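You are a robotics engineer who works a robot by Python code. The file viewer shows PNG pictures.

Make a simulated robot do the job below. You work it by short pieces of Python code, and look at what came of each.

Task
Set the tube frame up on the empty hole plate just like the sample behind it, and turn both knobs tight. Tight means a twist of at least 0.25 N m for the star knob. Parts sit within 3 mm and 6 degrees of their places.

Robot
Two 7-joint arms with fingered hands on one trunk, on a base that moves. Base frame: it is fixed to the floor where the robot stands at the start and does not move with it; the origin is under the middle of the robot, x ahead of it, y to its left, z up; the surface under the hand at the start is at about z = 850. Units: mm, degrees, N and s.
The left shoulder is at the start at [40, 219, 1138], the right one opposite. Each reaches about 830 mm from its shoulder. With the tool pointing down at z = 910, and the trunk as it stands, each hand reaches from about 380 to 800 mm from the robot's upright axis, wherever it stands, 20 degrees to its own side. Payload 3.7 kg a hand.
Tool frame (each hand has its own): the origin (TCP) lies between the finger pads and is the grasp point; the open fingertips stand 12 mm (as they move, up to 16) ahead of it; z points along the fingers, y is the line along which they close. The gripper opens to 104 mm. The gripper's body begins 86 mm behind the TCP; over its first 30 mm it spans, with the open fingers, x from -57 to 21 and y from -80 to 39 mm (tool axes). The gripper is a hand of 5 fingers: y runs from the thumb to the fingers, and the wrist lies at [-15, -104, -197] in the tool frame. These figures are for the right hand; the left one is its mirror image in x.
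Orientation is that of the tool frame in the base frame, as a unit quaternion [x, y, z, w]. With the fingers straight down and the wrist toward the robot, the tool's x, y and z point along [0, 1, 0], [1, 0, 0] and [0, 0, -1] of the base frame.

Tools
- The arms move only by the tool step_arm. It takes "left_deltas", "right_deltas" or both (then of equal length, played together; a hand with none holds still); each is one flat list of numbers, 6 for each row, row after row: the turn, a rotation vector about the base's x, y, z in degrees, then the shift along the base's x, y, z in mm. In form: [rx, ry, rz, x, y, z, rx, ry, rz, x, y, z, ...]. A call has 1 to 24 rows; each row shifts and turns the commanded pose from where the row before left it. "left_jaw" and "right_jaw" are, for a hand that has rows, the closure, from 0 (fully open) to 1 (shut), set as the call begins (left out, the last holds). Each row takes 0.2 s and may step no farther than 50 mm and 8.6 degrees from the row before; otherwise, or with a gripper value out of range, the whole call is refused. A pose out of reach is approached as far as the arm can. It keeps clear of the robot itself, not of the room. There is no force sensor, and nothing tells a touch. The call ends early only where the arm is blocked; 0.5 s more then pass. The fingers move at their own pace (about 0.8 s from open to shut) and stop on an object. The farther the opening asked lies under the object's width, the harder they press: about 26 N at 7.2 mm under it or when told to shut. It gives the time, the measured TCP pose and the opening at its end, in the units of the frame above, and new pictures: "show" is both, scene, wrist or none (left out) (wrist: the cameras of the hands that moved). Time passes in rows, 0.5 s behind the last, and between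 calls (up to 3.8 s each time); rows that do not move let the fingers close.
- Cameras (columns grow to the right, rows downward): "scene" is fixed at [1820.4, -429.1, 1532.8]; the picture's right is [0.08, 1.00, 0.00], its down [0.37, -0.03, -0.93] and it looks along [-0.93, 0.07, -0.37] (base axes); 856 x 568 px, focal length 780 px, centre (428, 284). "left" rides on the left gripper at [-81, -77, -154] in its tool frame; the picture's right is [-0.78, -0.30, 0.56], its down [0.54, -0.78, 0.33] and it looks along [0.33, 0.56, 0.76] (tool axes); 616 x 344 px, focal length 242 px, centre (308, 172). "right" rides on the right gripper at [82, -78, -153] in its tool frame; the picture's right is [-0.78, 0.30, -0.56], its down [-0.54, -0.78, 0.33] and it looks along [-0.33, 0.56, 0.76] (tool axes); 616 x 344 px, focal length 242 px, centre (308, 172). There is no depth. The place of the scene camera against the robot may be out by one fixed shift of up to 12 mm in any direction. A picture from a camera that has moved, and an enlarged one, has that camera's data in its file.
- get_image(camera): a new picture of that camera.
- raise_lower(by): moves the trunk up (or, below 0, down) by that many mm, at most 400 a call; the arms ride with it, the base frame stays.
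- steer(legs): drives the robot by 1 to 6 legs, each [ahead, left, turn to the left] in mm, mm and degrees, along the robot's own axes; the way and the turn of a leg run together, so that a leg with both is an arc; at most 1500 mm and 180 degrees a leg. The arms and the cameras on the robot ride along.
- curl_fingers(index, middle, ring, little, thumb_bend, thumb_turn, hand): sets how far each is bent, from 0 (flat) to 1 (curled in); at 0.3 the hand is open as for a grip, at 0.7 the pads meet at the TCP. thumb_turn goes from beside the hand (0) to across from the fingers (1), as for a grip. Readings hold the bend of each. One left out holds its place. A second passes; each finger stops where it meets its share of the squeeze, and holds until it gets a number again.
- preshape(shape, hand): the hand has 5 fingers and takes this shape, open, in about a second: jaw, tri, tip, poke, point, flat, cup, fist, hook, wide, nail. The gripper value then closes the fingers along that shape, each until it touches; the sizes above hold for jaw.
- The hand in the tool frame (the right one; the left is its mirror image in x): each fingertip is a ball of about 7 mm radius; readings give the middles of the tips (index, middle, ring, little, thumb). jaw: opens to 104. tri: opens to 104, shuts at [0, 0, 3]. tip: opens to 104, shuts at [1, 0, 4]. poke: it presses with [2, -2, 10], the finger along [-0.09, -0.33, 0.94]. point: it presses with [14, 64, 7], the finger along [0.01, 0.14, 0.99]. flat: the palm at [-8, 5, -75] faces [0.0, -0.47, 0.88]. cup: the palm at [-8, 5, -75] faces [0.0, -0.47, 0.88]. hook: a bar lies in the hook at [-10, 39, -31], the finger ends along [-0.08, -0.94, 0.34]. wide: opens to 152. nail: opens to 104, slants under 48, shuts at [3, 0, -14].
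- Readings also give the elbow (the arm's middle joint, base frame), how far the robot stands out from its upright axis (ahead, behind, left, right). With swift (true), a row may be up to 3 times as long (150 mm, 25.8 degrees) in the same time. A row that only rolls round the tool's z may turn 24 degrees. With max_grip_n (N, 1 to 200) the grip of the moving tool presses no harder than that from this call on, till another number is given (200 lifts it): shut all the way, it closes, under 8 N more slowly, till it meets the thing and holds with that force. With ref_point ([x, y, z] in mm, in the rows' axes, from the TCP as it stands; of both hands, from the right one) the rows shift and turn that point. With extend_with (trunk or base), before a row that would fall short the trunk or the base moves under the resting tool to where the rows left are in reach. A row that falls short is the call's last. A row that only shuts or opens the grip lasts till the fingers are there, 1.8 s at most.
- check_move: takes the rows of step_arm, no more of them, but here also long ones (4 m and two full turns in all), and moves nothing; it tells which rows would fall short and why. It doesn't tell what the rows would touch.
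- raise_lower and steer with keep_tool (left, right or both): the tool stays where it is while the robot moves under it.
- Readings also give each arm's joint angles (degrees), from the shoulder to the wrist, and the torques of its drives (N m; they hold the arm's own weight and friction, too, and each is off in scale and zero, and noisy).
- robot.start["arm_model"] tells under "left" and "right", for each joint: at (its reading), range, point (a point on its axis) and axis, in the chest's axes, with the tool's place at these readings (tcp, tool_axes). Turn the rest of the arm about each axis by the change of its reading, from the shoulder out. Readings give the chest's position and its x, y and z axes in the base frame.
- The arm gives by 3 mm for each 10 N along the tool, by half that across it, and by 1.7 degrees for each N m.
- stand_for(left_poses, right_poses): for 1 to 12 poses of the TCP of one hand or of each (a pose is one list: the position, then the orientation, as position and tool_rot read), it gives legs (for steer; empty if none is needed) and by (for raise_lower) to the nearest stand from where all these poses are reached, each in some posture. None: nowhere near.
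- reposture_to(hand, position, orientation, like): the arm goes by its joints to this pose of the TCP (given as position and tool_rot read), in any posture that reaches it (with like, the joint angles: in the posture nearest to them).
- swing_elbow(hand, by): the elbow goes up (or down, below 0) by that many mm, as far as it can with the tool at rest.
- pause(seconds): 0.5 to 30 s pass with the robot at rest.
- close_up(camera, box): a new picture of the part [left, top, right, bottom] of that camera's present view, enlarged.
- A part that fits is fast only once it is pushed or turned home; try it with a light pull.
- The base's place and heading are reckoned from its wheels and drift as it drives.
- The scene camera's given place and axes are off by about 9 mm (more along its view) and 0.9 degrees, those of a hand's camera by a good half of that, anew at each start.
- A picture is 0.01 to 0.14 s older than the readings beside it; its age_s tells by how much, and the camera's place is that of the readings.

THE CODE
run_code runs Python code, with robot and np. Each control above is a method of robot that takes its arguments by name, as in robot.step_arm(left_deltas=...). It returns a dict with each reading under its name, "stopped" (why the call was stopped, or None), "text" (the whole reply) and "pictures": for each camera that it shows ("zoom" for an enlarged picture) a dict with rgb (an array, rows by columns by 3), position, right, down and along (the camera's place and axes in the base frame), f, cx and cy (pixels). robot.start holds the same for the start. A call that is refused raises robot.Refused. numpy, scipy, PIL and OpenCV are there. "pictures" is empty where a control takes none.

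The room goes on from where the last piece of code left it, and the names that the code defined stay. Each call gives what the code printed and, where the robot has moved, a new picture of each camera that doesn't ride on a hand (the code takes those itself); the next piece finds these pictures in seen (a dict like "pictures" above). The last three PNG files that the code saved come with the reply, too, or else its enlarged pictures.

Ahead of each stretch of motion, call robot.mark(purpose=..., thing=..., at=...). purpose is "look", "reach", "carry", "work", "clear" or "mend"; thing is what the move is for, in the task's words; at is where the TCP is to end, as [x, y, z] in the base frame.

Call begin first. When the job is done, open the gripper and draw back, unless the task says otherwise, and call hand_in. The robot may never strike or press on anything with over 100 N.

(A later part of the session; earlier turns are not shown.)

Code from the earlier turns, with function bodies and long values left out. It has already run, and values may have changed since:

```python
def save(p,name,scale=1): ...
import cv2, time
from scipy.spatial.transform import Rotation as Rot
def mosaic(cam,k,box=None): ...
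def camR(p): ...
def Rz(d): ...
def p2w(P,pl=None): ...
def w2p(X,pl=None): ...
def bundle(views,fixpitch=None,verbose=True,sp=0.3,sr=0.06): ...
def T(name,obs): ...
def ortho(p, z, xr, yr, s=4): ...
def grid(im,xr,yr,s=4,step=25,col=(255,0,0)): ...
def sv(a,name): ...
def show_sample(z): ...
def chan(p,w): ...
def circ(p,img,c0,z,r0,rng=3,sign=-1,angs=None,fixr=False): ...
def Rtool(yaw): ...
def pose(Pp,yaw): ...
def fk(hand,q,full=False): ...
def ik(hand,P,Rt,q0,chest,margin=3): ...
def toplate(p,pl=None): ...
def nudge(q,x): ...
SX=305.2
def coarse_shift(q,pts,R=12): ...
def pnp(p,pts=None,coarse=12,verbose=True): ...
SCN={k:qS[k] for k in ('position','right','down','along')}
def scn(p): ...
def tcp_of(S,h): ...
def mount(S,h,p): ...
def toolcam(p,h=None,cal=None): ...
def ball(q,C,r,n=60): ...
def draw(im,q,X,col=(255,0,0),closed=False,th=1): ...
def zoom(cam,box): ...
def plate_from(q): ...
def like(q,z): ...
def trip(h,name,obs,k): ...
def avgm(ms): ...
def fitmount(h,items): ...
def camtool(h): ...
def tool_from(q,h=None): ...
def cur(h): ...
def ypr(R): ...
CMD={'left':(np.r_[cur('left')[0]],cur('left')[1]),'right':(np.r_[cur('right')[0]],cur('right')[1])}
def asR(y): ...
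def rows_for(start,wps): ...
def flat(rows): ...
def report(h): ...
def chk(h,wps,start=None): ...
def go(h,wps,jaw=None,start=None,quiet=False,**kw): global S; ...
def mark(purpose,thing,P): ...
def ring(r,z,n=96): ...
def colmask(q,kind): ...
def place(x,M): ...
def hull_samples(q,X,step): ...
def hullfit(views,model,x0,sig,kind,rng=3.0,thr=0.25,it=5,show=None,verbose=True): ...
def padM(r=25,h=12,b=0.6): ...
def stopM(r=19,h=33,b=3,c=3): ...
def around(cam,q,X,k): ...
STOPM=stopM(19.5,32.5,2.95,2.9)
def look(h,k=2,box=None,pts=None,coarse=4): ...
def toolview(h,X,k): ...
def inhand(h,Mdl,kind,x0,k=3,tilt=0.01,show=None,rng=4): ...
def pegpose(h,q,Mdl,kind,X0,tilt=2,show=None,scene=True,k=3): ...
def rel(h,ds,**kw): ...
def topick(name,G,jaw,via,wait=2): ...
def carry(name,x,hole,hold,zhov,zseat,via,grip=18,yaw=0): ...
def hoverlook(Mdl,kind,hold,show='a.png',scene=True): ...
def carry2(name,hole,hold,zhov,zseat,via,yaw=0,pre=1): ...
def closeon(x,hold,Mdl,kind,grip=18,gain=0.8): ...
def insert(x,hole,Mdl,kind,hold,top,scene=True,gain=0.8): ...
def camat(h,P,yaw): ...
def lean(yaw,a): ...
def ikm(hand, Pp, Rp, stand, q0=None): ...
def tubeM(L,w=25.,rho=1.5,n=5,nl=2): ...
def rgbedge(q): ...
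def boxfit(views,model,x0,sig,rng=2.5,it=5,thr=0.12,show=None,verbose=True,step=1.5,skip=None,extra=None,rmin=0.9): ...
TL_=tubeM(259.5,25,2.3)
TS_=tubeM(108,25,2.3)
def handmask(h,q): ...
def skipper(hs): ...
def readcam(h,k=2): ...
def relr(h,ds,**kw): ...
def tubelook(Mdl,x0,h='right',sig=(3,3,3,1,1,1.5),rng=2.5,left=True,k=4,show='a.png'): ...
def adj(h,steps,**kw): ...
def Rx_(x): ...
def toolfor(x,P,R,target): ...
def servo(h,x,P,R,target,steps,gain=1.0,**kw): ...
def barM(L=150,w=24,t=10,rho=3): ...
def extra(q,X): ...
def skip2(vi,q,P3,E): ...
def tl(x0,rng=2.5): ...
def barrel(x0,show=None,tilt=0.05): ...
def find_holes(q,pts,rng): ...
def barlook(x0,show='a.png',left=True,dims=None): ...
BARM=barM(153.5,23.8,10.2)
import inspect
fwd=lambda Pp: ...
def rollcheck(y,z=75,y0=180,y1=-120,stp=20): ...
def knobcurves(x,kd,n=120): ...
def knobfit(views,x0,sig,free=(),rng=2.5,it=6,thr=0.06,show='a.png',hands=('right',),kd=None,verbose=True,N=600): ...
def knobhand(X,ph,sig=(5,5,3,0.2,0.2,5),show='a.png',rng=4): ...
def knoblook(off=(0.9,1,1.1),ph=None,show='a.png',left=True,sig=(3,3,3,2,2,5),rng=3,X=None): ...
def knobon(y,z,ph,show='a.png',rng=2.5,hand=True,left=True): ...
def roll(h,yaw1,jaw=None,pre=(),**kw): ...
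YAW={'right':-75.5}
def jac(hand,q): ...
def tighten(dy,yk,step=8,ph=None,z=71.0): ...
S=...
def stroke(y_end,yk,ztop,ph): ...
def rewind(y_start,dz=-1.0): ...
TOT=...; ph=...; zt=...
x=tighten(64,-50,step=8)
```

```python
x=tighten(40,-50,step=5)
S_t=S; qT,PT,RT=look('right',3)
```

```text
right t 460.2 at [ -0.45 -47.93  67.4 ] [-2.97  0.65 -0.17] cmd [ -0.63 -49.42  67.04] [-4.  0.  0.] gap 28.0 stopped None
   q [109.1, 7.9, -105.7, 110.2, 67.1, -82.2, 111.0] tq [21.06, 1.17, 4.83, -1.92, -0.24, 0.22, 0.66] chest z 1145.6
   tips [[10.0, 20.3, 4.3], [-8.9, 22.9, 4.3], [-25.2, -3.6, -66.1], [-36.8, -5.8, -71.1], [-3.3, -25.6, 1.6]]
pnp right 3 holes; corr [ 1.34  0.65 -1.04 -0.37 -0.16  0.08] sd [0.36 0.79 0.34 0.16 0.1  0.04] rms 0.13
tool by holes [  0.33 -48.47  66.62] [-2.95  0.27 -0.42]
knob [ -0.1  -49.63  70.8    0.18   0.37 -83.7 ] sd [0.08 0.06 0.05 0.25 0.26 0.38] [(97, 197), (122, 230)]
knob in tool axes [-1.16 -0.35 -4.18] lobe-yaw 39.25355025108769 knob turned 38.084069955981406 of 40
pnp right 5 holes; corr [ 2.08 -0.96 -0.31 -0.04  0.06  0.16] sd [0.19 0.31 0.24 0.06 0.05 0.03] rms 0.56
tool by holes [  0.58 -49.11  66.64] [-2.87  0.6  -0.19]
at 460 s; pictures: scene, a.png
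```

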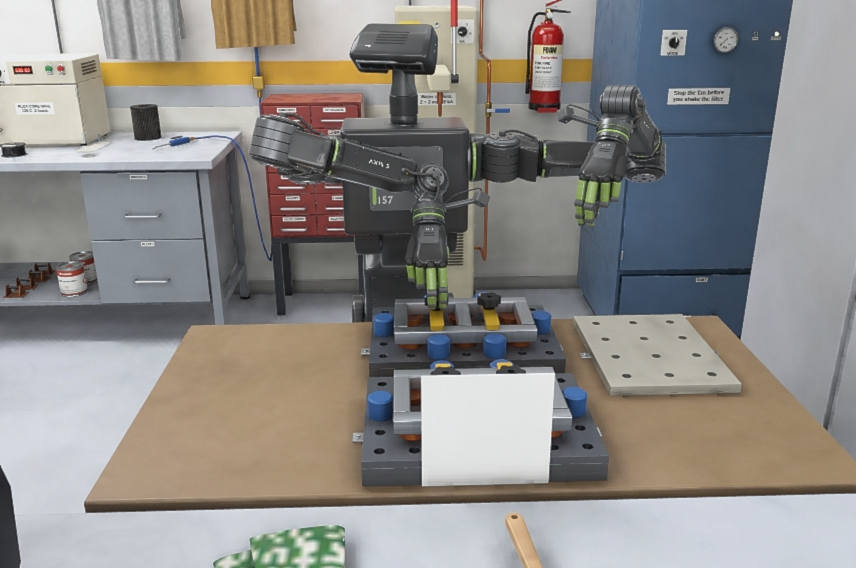

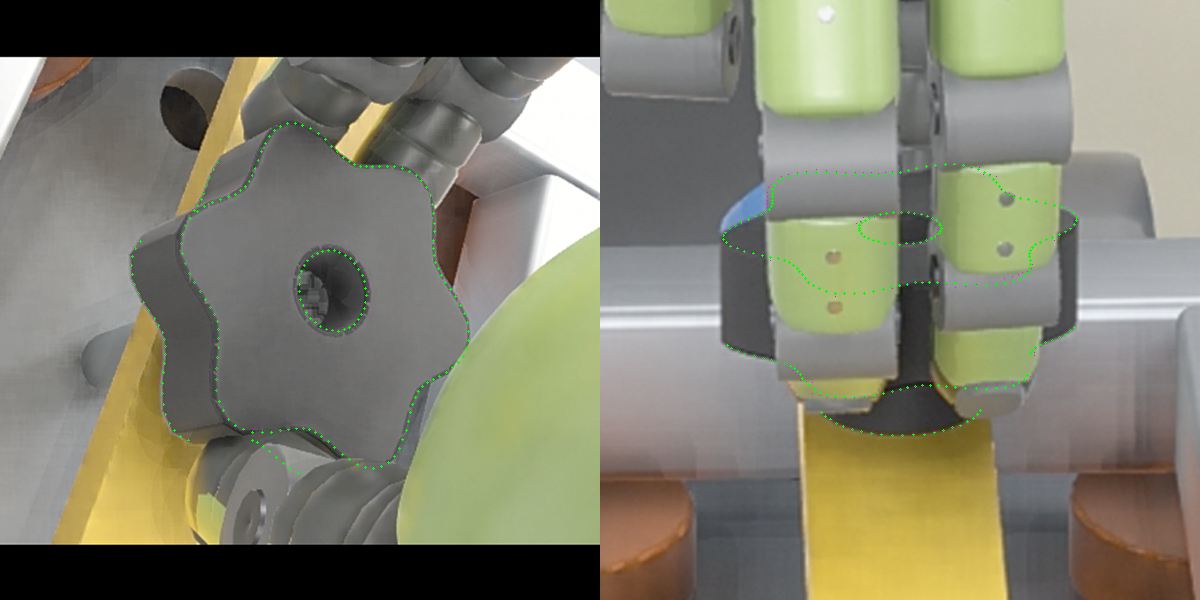

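```python
mark('clear','star knob',CMD['right'][0])
go('right',['w','w'],jaw=0.44)
q2_,P2,R2=look('right',3)
print('spring-back: shift',P2-PT,'turn',np.degrees(Rot.from_matrix(R2@RT.T).as_rotvec()))
dT=np.array(S_t['right_joint torques'])-S['right_joint torques']; print('dtau',dT)
J=jac('right',S['right_joint angles']); sg=np.array([.5,.45,.25,.45,.12,.1,.06])
A=np.vstack([J.T/sg[:,None],np.diag([1/20,1/20,1/20,1/0.25,1/0.25,1/2.])]); b=np.r_[dT/sg,np.zeros(6)]
w=np.linalg.lstsq(A,b,rcond=None)[0]; print('wrench',w,'sd',np.sqrt(np.diag(np.linalg.inv(A.T@A))))
x,P,R,vs=knobon(-50,70.9,-83.7)
x1,_,_,_=knobon(50,70.9,-85,hand=False,show='b.png')
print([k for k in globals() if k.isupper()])
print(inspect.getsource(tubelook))
```

```text
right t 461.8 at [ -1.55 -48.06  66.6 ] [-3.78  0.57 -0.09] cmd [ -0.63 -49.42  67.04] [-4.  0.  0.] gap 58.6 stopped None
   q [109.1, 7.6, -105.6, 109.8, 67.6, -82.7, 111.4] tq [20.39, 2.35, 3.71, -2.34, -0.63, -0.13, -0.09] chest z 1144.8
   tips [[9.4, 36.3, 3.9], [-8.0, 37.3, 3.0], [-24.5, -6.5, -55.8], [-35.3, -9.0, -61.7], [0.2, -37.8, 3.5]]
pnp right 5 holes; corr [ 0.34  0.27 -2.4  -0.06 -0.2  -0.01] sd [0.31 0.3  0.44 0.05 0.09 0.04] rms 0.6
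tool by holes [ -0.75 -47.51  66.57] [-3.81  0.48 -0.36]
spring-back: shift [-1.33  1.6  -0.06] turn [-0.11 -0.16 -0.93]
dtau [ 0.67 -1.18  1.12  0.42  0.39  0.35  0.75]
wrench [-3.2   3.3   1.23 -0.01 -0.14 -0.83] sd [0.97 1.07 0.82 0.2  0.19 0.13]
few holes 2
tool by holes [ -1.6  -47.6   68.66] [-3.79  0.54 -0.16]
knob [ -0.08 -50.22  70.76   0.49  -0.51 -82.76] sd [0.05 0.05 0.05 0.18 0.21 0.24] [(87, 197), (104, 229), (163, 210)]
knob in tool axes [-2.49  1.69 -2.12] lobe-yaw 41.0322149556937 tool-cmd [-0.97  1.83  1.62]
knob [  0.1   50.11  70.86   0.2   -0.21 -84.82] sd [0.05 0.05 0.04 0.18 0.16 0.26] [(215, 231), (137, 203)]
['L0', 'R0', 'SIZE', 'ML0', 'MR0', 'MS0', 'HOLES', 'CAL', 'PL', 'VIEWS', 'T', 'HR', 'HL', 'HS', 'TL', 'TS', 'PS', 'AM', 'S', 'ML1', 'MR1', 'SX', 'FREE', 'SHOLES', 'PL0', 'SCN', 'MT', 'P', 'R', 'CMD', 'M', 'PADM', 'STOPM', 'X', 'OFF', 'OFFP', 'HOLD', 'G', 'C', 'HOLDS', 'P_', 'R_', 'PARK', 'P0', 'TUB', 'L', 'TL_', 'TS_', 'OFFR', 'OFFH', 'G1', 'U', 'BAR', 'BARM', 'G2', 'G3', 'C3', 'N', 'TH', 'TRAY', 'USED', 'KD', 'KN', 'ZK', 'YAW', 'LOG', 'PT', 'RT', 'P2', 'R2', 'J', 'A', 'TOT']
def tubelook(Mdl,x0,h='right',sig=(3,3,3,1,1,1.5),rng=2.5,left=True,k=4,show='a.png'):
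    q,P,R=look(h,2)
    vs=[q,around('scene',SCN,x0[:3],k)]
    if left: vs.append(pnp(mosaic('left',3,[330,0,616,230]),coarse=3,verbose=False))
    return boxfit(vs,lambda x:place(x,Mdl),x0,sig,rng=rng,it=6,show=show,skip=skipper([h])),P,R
at 462 s; pictures: scene, a.png, b.png
```

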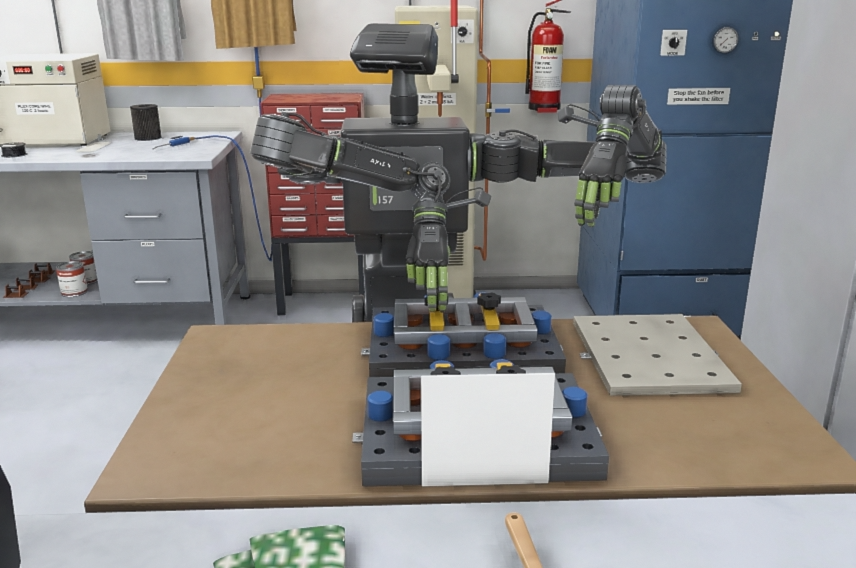

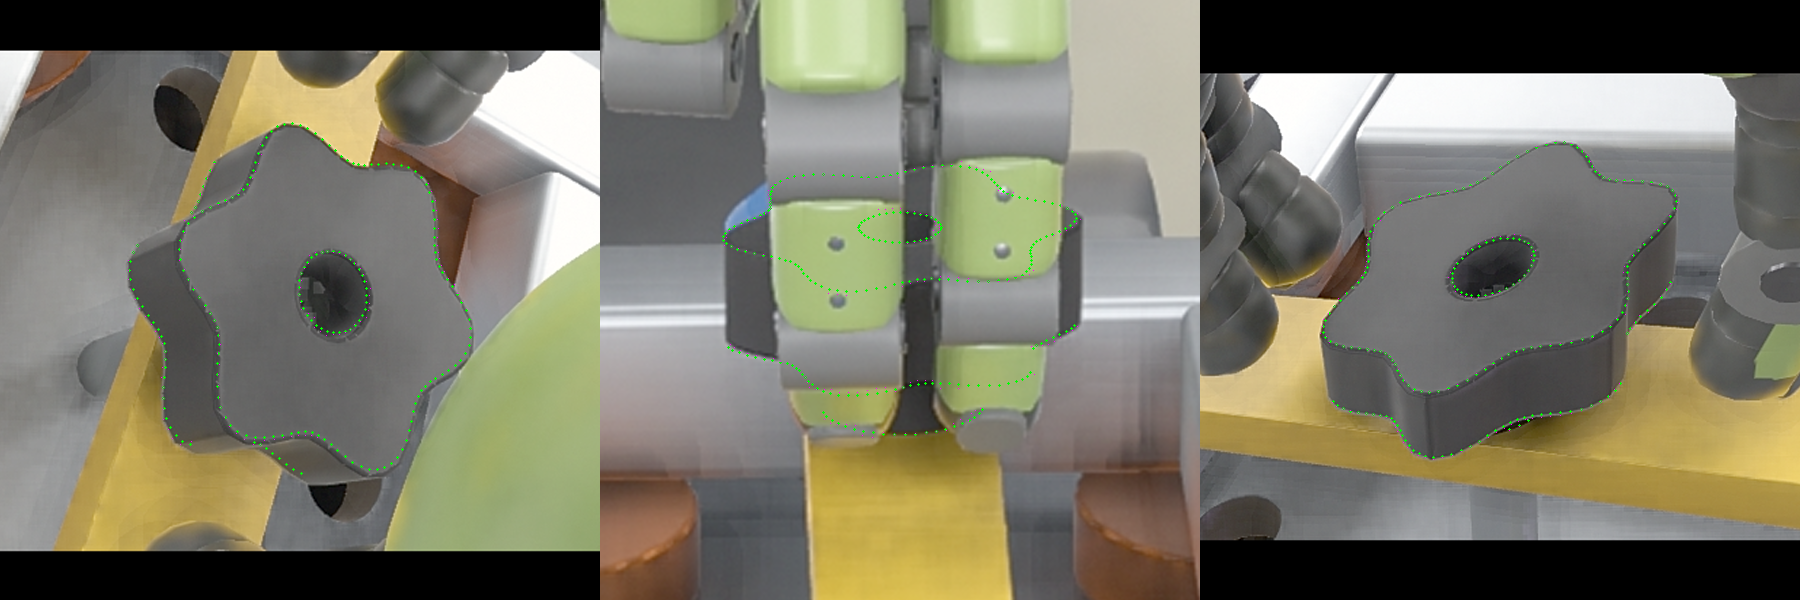

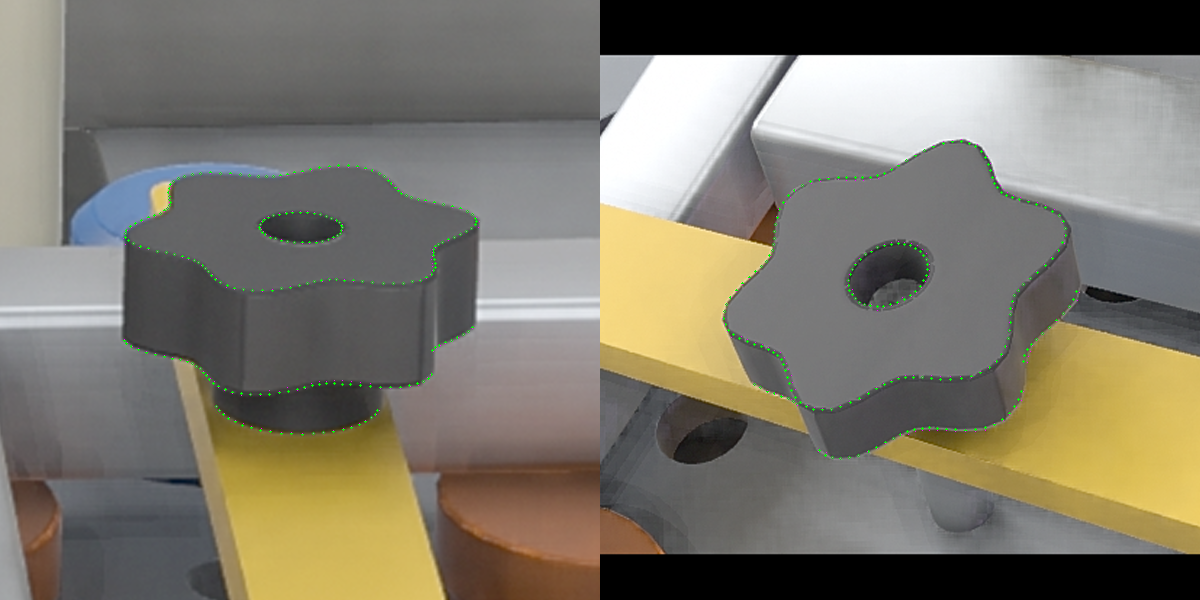

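```python
P0=CMD['right'][0]
mark('clear','star knob',[-50,-230,205])
go('right',[(P0+[0,0,14],None,14),(P0+[0,0,55],None,22),((-20,-110,170),4,42),((-50,-230,205),20,44)])
qR=pnp(mosaic('right',3),coarse=5); qL=pnp(mosaic('left',3),coarse=5)
save(qR,'a.png',0.8); save(qL,'b.png',0.8)
zs=around('scene',SCN,[60,0,20],3.2); save(zs,'c.png',1.5)
```

```text
right t 464.0 at [ -52.99 -231.66  204.2 ] [19.79  0.44 -0.16] cmd [ -50. -230.  205.] [20.  0.  0.] gap 58.5 stopped None
   q [121.6, 54.5, -88.3, 131.6, 89.5, -79.5, 62.5] tq [14.86, -1.17, 3.21, -4.54, -0.51, 0.23, 0.01] chest z 1137.8
   tips [[9.4, 36.3, 3.9], [-8.0, 37.3, 3.0], [-25.3, -6.7, -55.1], [-35.3, -9.0, -61.7], [0.2, -37.8, 3.5]]
pnp right 12 holes; corr [ 1.26 -1.47 -0.14 -0.03 -0.11 -0.03] sd [0.25 0.3  0.26 0.05 0.04 0.01] rms 0.41
pnp left 22 holes; corr [ 1.57  0.86  0.09 -0.05  0.   -0.02] sd [0.17 0.16 0.1  0.02 0.02 0.01] rms 0.36
at 464 s; pictures: scene, a.png, b.png, c.png
```

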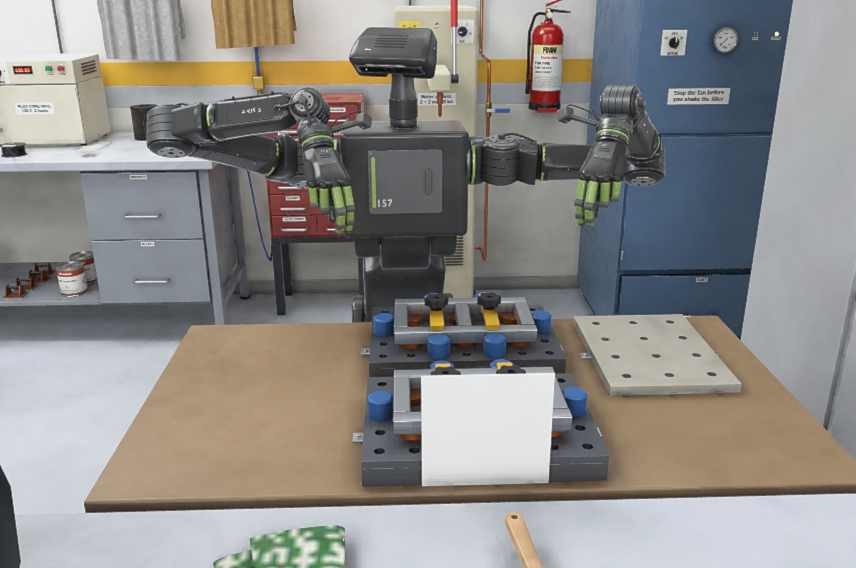

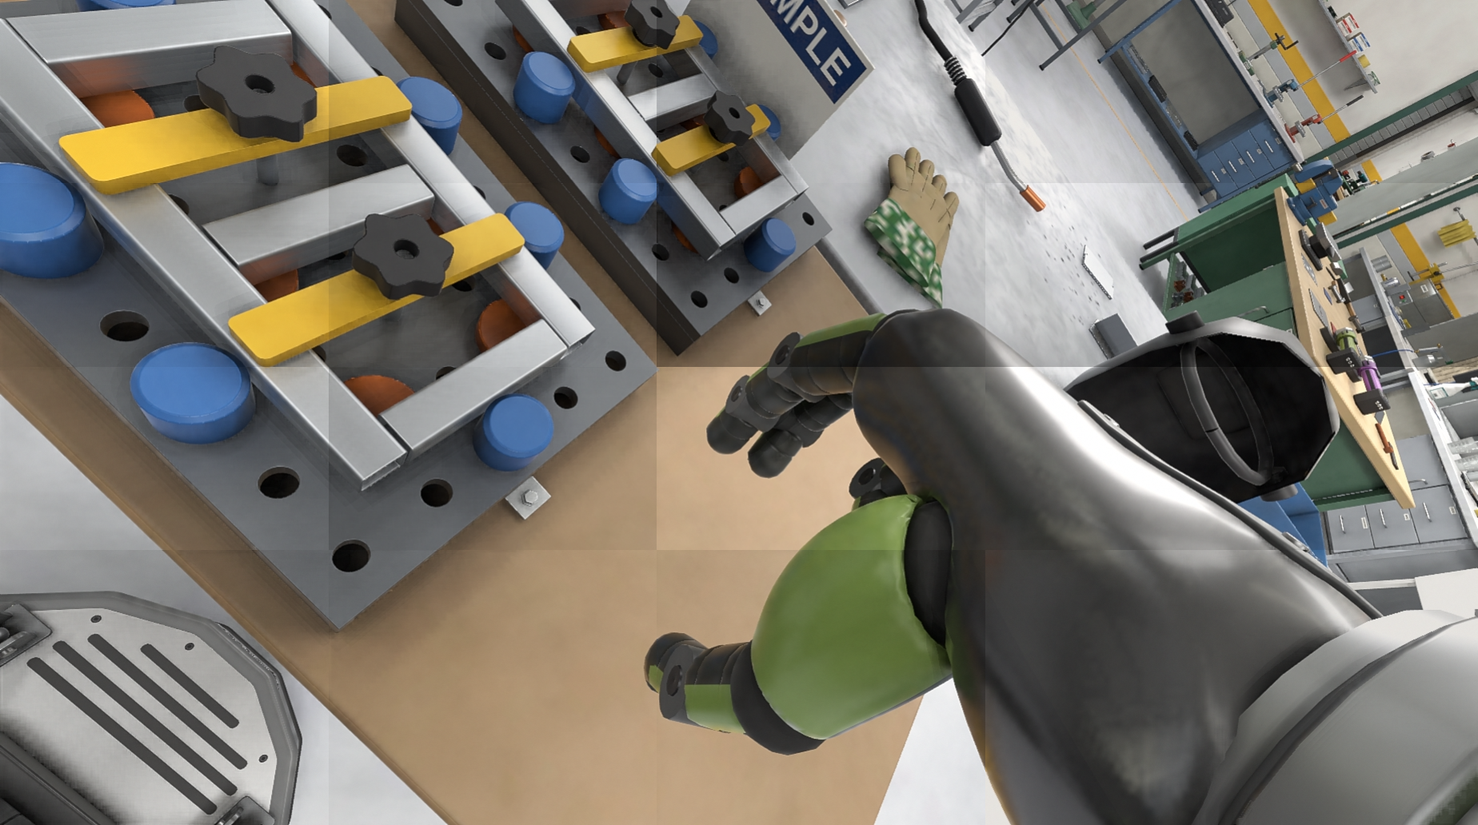

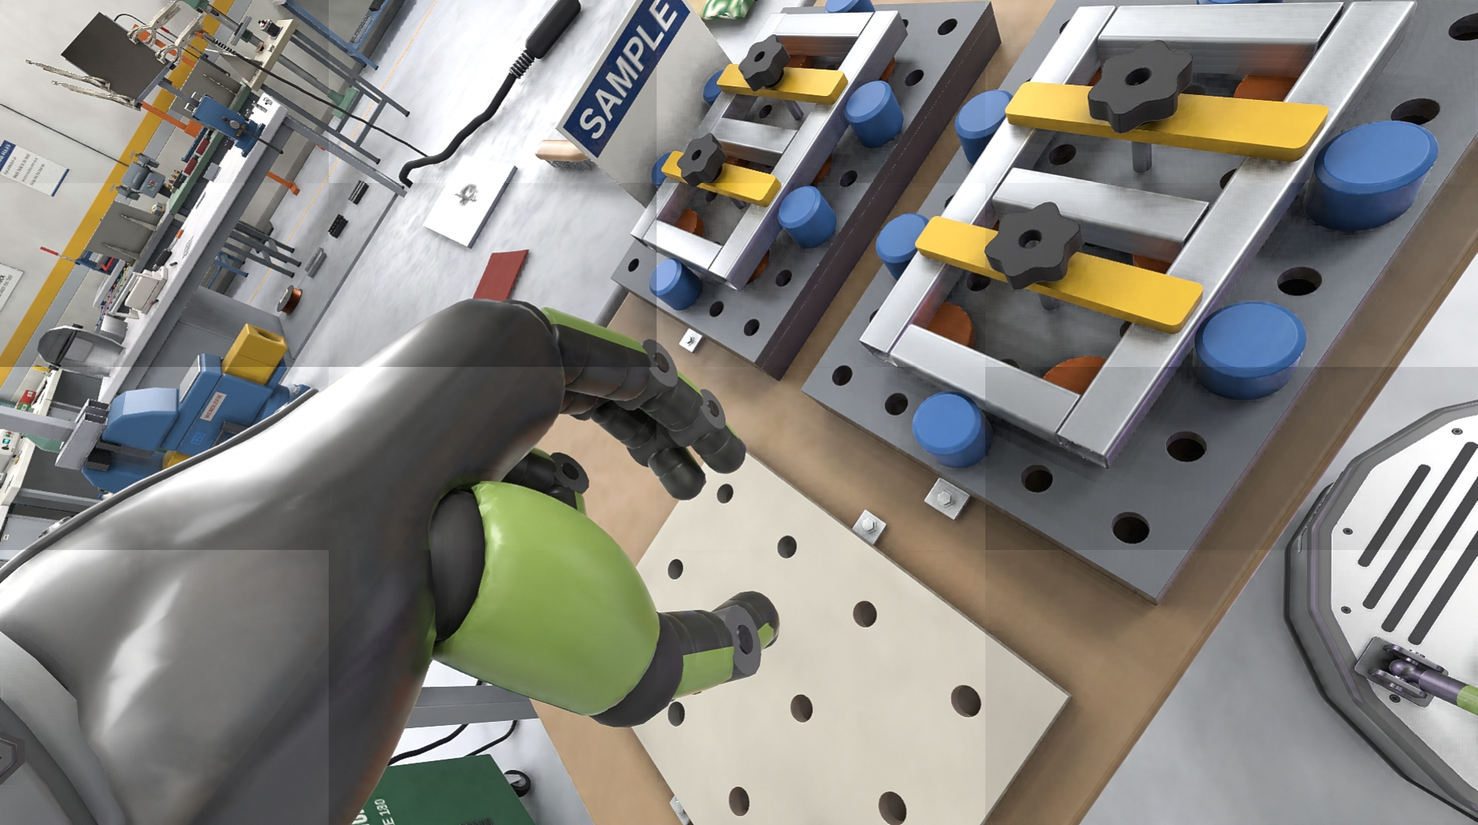

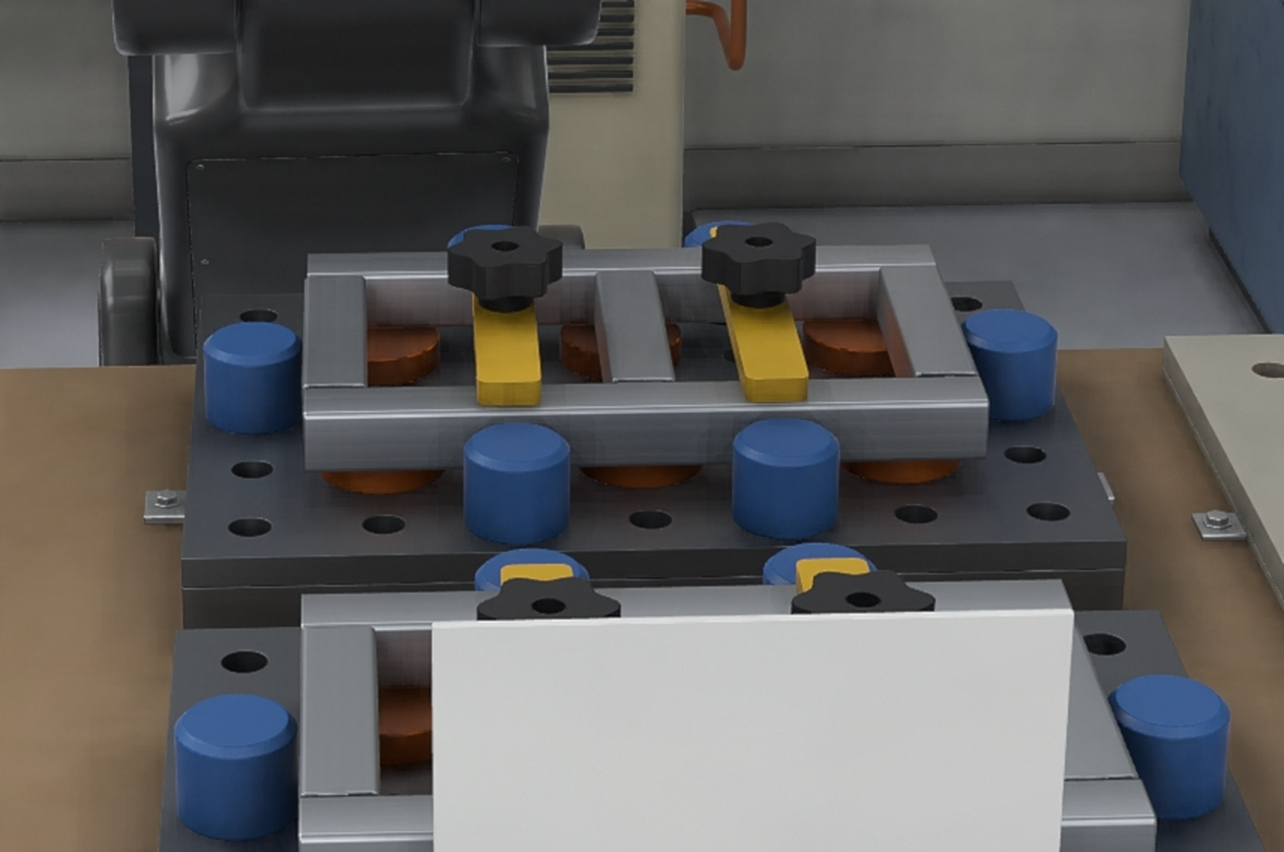

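```python
zs=around('scene',SCN,[0,0,25],4)
vs=[qR,qL,zs]
print('TL_',np.ptp(TL_,axis=0),TL_.max(0),'TS_',np.ptp(TS_,axis=0),'SX',SX)
FIN={}
for nm,Mdl,x0 in [('long far',TL_,[68,0,37,0,0,90]),('long near',TL_,[-68,0,37,0,0,90]),('short right',TS_,[0,-117.7,37,0,0,0]),('short mid',TS_,[0,0.7,37,0,0,0]),('short left',TS_,[0,118,37,0,0,0]),('bar right',BARM,[0,-50,47,0,0,0]),('bar left',BARM,[0,50,47,0,0,0])]:
    x0=np.array(x0,float)
    if Mdl is not BARM: x0[2]=37-Mdl[:,2].max()
    print(nm,end=' '); FIN[nm]=(Mdl,boxfit(vs,lambda x:place(x,Mdl),x0,[2,2,0.5,0.3,0.3,1.5],rng=2.5,it=6))
for y,ph in ((-50,-83),(50,-85)):
    X=np.array([0,y,70.9]); knobfit([around('right',qR,X,6),around('left',qL,X,6),around('scene',SCN,X,6)],np.r_[X,0,0,ph],(1,1,2,1,1,8),show=None)
for y in (-50,50):
    X=np.array([np.ravel(SX)[0],y,71.]); v2=[around('right',qR,X,6),around('left',qL,X,6)]
    b=max((knobfit(v2,np.r_[X,0,0,p],(1,1,2,0.3,0.3,10),show=None,verbose=False) for p in (0,15,30,45)),key=lambda t:t[1]); print('sample knob',b)
for q,nm,box in ((qR,'a.png',(0,0,900,800)),(qL,'b.png',(950,0,1848,780)),(zs,'c.png',None)):
    im=np.ascontiguousarray(q['rgb'].astype(np.uint8)).copy()
    for k,(Mdl,x) in FIN.items():
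        lo,hi=Mdl.min(0),Mdl.max(0); top=np.array([[lo[0],lo[1],hi[2]],[hi[0],lo[1],hi[2]],[hi[0],hi[1],hi[2]],[lo[0],hi[1],hi[2]]])
        draw(im,q,place(x,top),(0,255,0),True)
    for c in [(100,50),(100,-50),(-100,50),(-100,-50),(0,150),(0,-150)]:
        hv=STOPM[STOPM[:,2]>STOPM[:,2].max()-0.01]; draw(im,q,ring(np.linalg.norm(hv[:,:2],axis=1).max(),STOPM[:,2].max()-STOPM[:,2].min())+[*c,0],(255,0,255),True)
    if box: im=im[box[1]:box[3],box[0]:box[2]]
    sv(cv2.resize(im,None,fx=1.5,fy=1.5,interpolation=cv2.INTER_CUBIC),nm)
```

```text
TL_ [259.5  25.   25. ] [129.75  12.5   12.5 ] TS_ [108.  25.  25.] SX 305.2
long far fit [68.    0.06 24.4   0.02  0.07 89.99] sd [0.05 0.09 0.04 0.03 0.25 0.03] [(109, 224), (118, 224), (155, 224)]
long near fit [-67.76   1.43  24.36  -0.03  -0.15  89.79] sd [0.03 0.08 0.06 0.04 0.19 0.03] [(148, 224), (143, 224), (107, 224)]
short right fit [   0.08 -117.28   24.69   -0.15    0.12   -0.31] sd [0.12 0.05 0.09 0.23 0.14 0.07] [(86, 122), (72, 122), (92, 122)]
short mid fit [-0.04  1.25 24.61 -0.06  0.04 -0.6 ] sd [0.1  0.05 0.08 0.25 0.13 0.08] [(84, 124), (75, 124), (73, 124)]
short left fit [ -0.41 118.15  24.63   0.01  -0.11  -0.57] sd [0.11 0.05 0.1  0.24 0.15 0.09] [(70, 124), (78, 124), (68, 124)]
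bar right fit [ -0.69 -50.46  47.08   0.12  -0.02  -0.97] sd [0.09 0.05 0.07 0.27 0.07 0.06] [(110, 132), (115, 132), (71, 132)]
bar left fit [ 0.66 49.82 47.14 -0.08 -0.02 -0.32] sd [0.08 0.05 0.07 0.28 0.07 0.05] [(114, 132), (115, 132), (93, 132)]
knob [  0.08 -49.93  70.82   0.28  -0.18 -83.46] sd [0.04 0.04 0.03 0.16 0.15 0.19] [(165, 198), (182, 209), (211, 230)]
knob [  0.1   49.97  70.8    0.24  -0.1  -84.61] sd [0.04 0.03 0.03 0.15 0.15 0.19] [(180, 206), (160, 203), (216, 231)]
sample knob (array([305.19, -49.88,  71.7 ,   0.01,  -0.04,  30.11]), 392)
sample knob (array([305.11,  50.05,  71.75,  -0.1 ,   0.05,  29.97]), 344)
at 464 s; pictures: a.png, b.png, c.png
```

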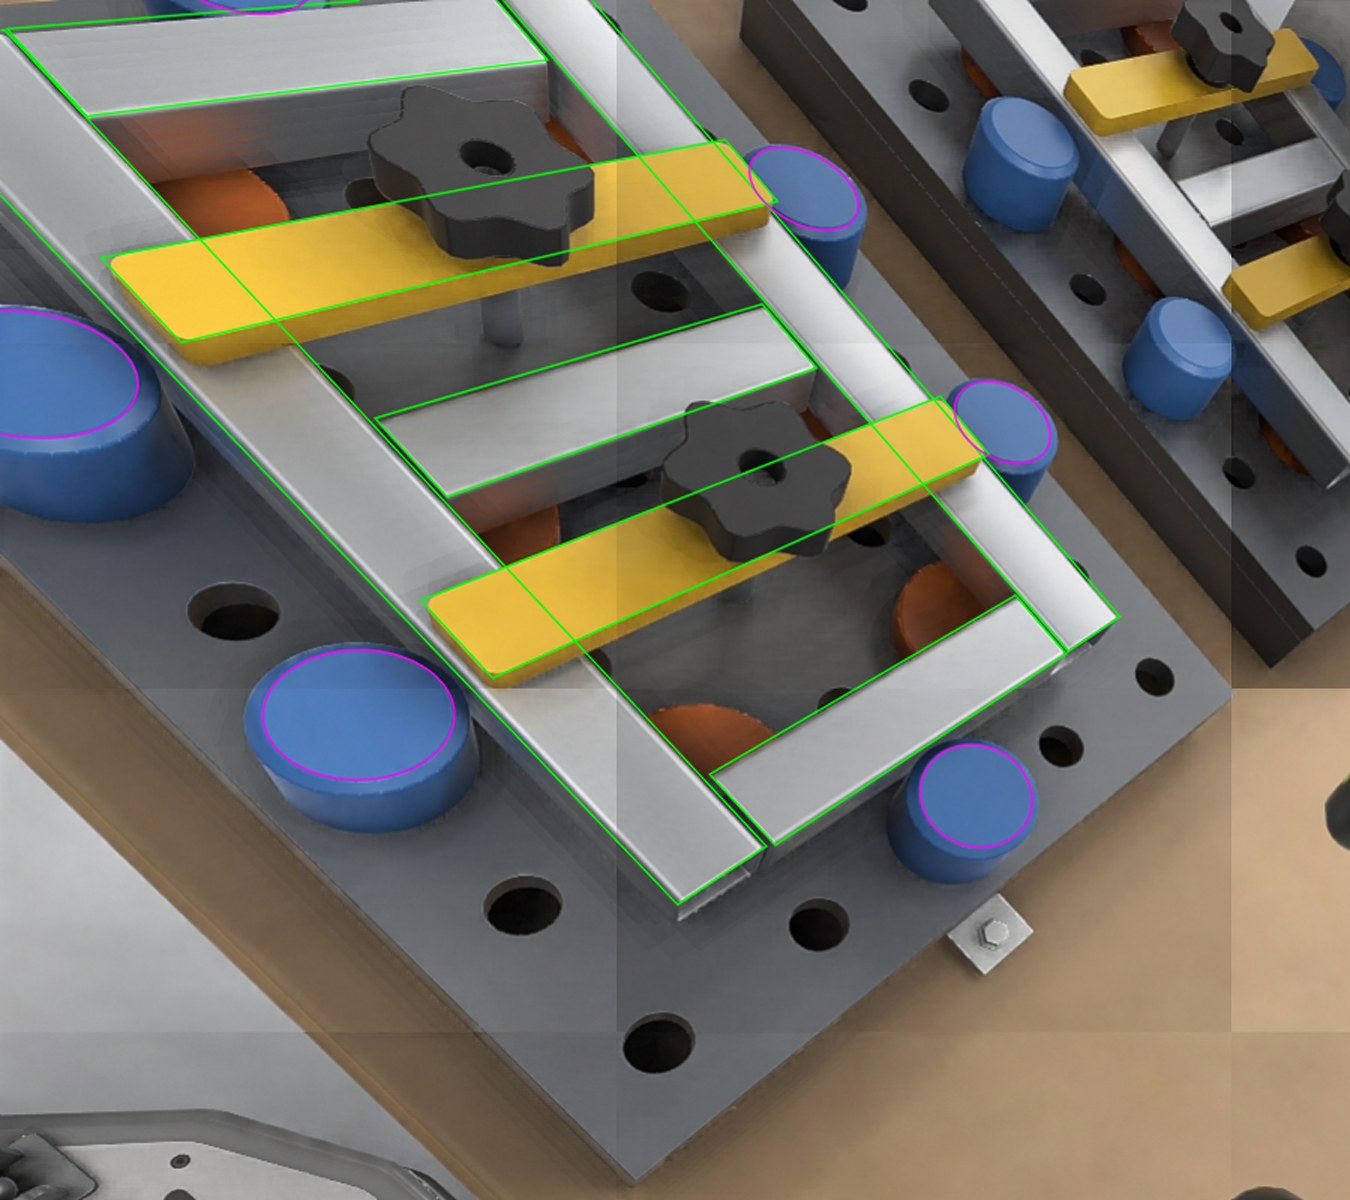

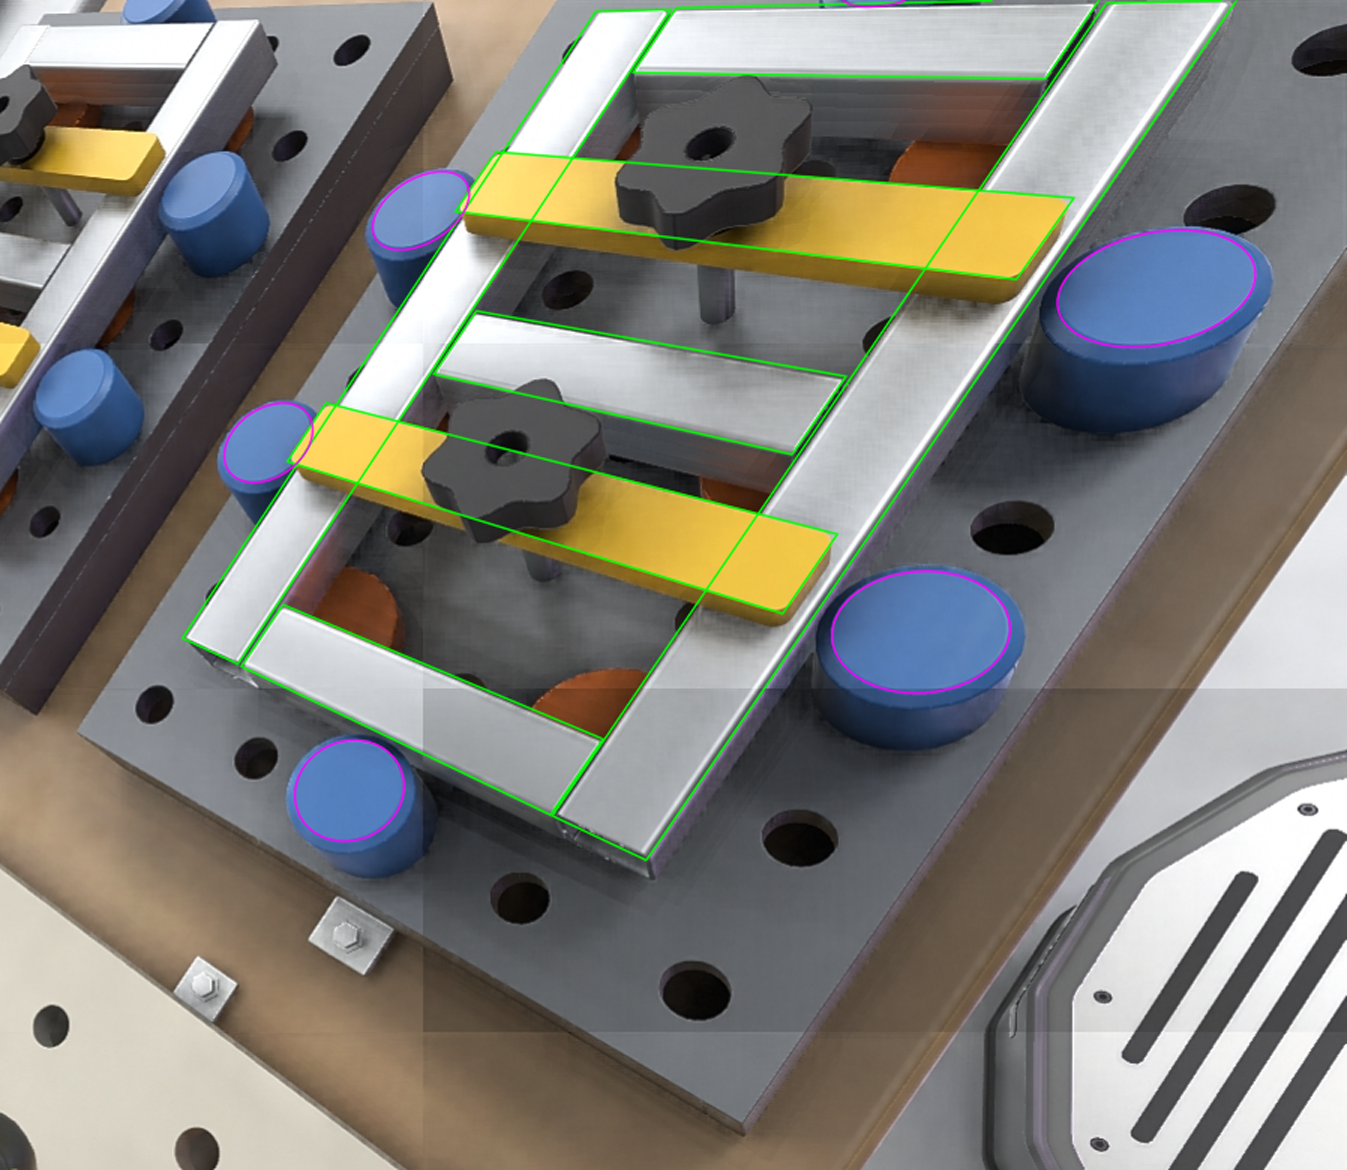

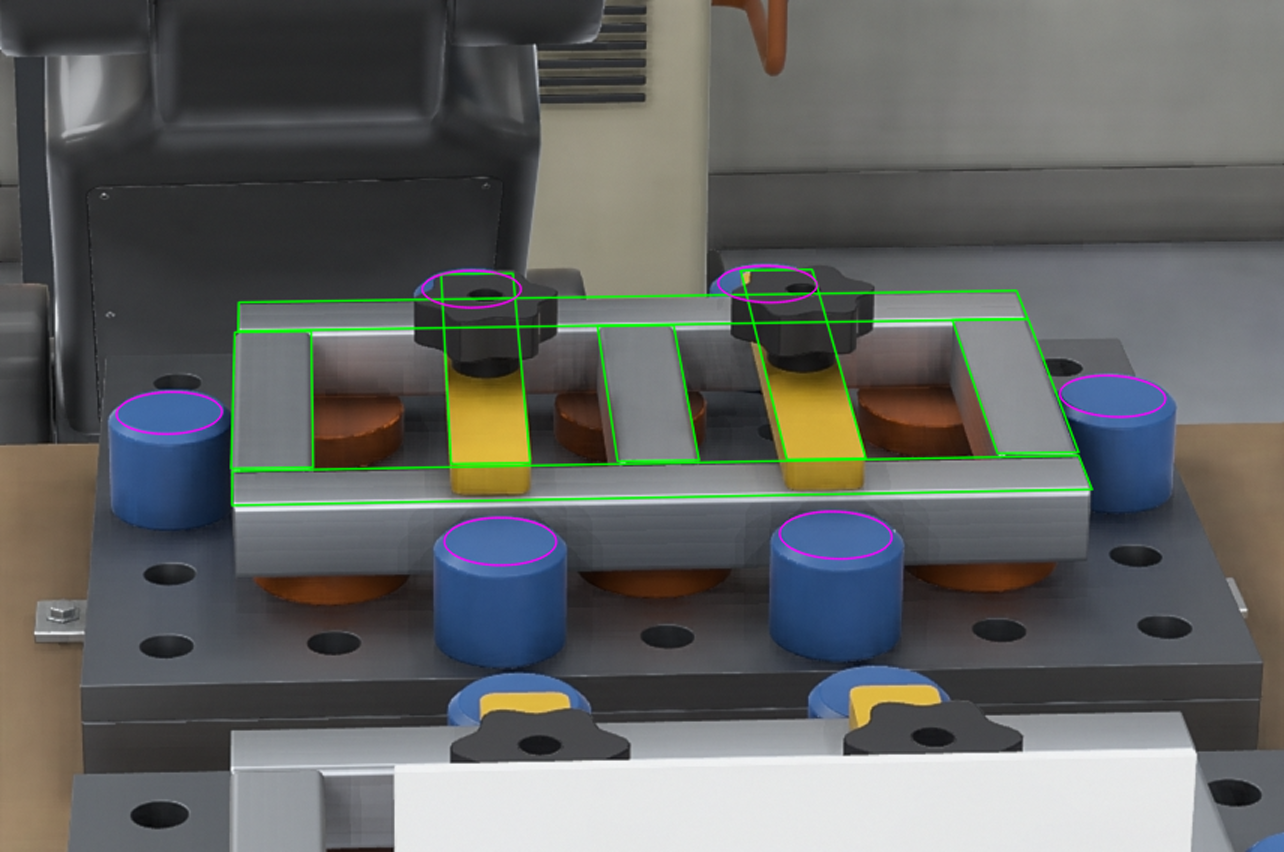

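```python
zS=around('scene',SCN,[SX,0,25],3)
qR4=like(qR,mosaic('right',6,[160,0,360,140])); qL4=like(qL,mosaic('left',6,[240,0,420,160]))
for nm,(Mdl,x) in FIN.items():
    x0=np.round(x*[1,1,1,0,0,1]); x0[5]=np.round(x[5]/90)*90; x0[0]+=SX; x0[2]=x[2]+0.3
    xs=boxfit([qR4,qL4,zS],lambda x:place(x,Mdl),x0,[2,2,0.5,0.3,0.3,1.0],rng=2.5,it=6,verbose=False); xs[0]-=SX
    print(f'{nm:12s} sample',xs[[0,1,2,5]],'mine - sample',(x-xs)[[0,1,2,5]],'dist',round(float(np.linalg.norm((x-xs)[:3])),1))
```

```text
long far     sample [66.81  0.43 25.09 90.23] mine - sample [ 1.19 -0.37 -0.69 -0.24] dist 1.4
long near    sample [-67.05   0.5   24.84  89.99] mine - sample [-0.71  0.93 -0.47 -0.21] dist 1.3
short right  sample [   1.51 -116.82   24.96   -0.09] mine - sample [-1.43 -0.46 -0.27 -0.23] dist 1.5
short mid    sample [ 2.12  0.1  24.95  0.  ] mine - sample [-2.16  1.14 -0.34 -0.6 ] dist 2.5
short left   sample [  0.13 117.15  25.42  -0.03] mine - sample [-0.54  1.01 -0.78 -0.54] dist 1.4
bar right    sample [  0.15 -50.01  47.67  -0.02] mine - sample [-0.85 -0.45 -0.59 -0.94] dist 1.1
bar left     sample [ 0.15 50.11 47.67  0.01] mine - sample [ 0.51 -0.3  -0.52 -0.32] dist 0.8
at 464 s; pictures: 2708_zoom.png, 2709_zoom.png, 2710_zoom.png
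```

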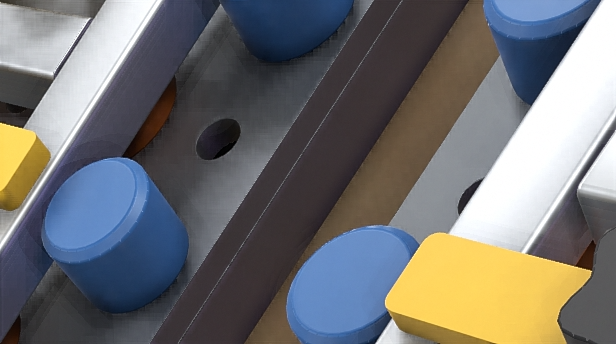

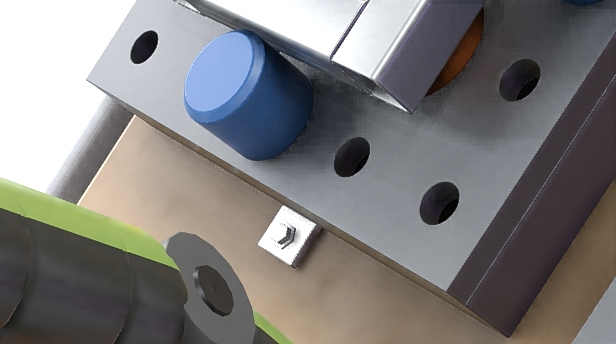

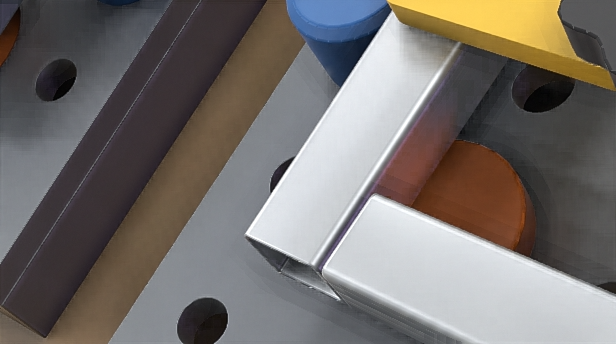

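Request:
hand_in()

```text
Handed in.
```

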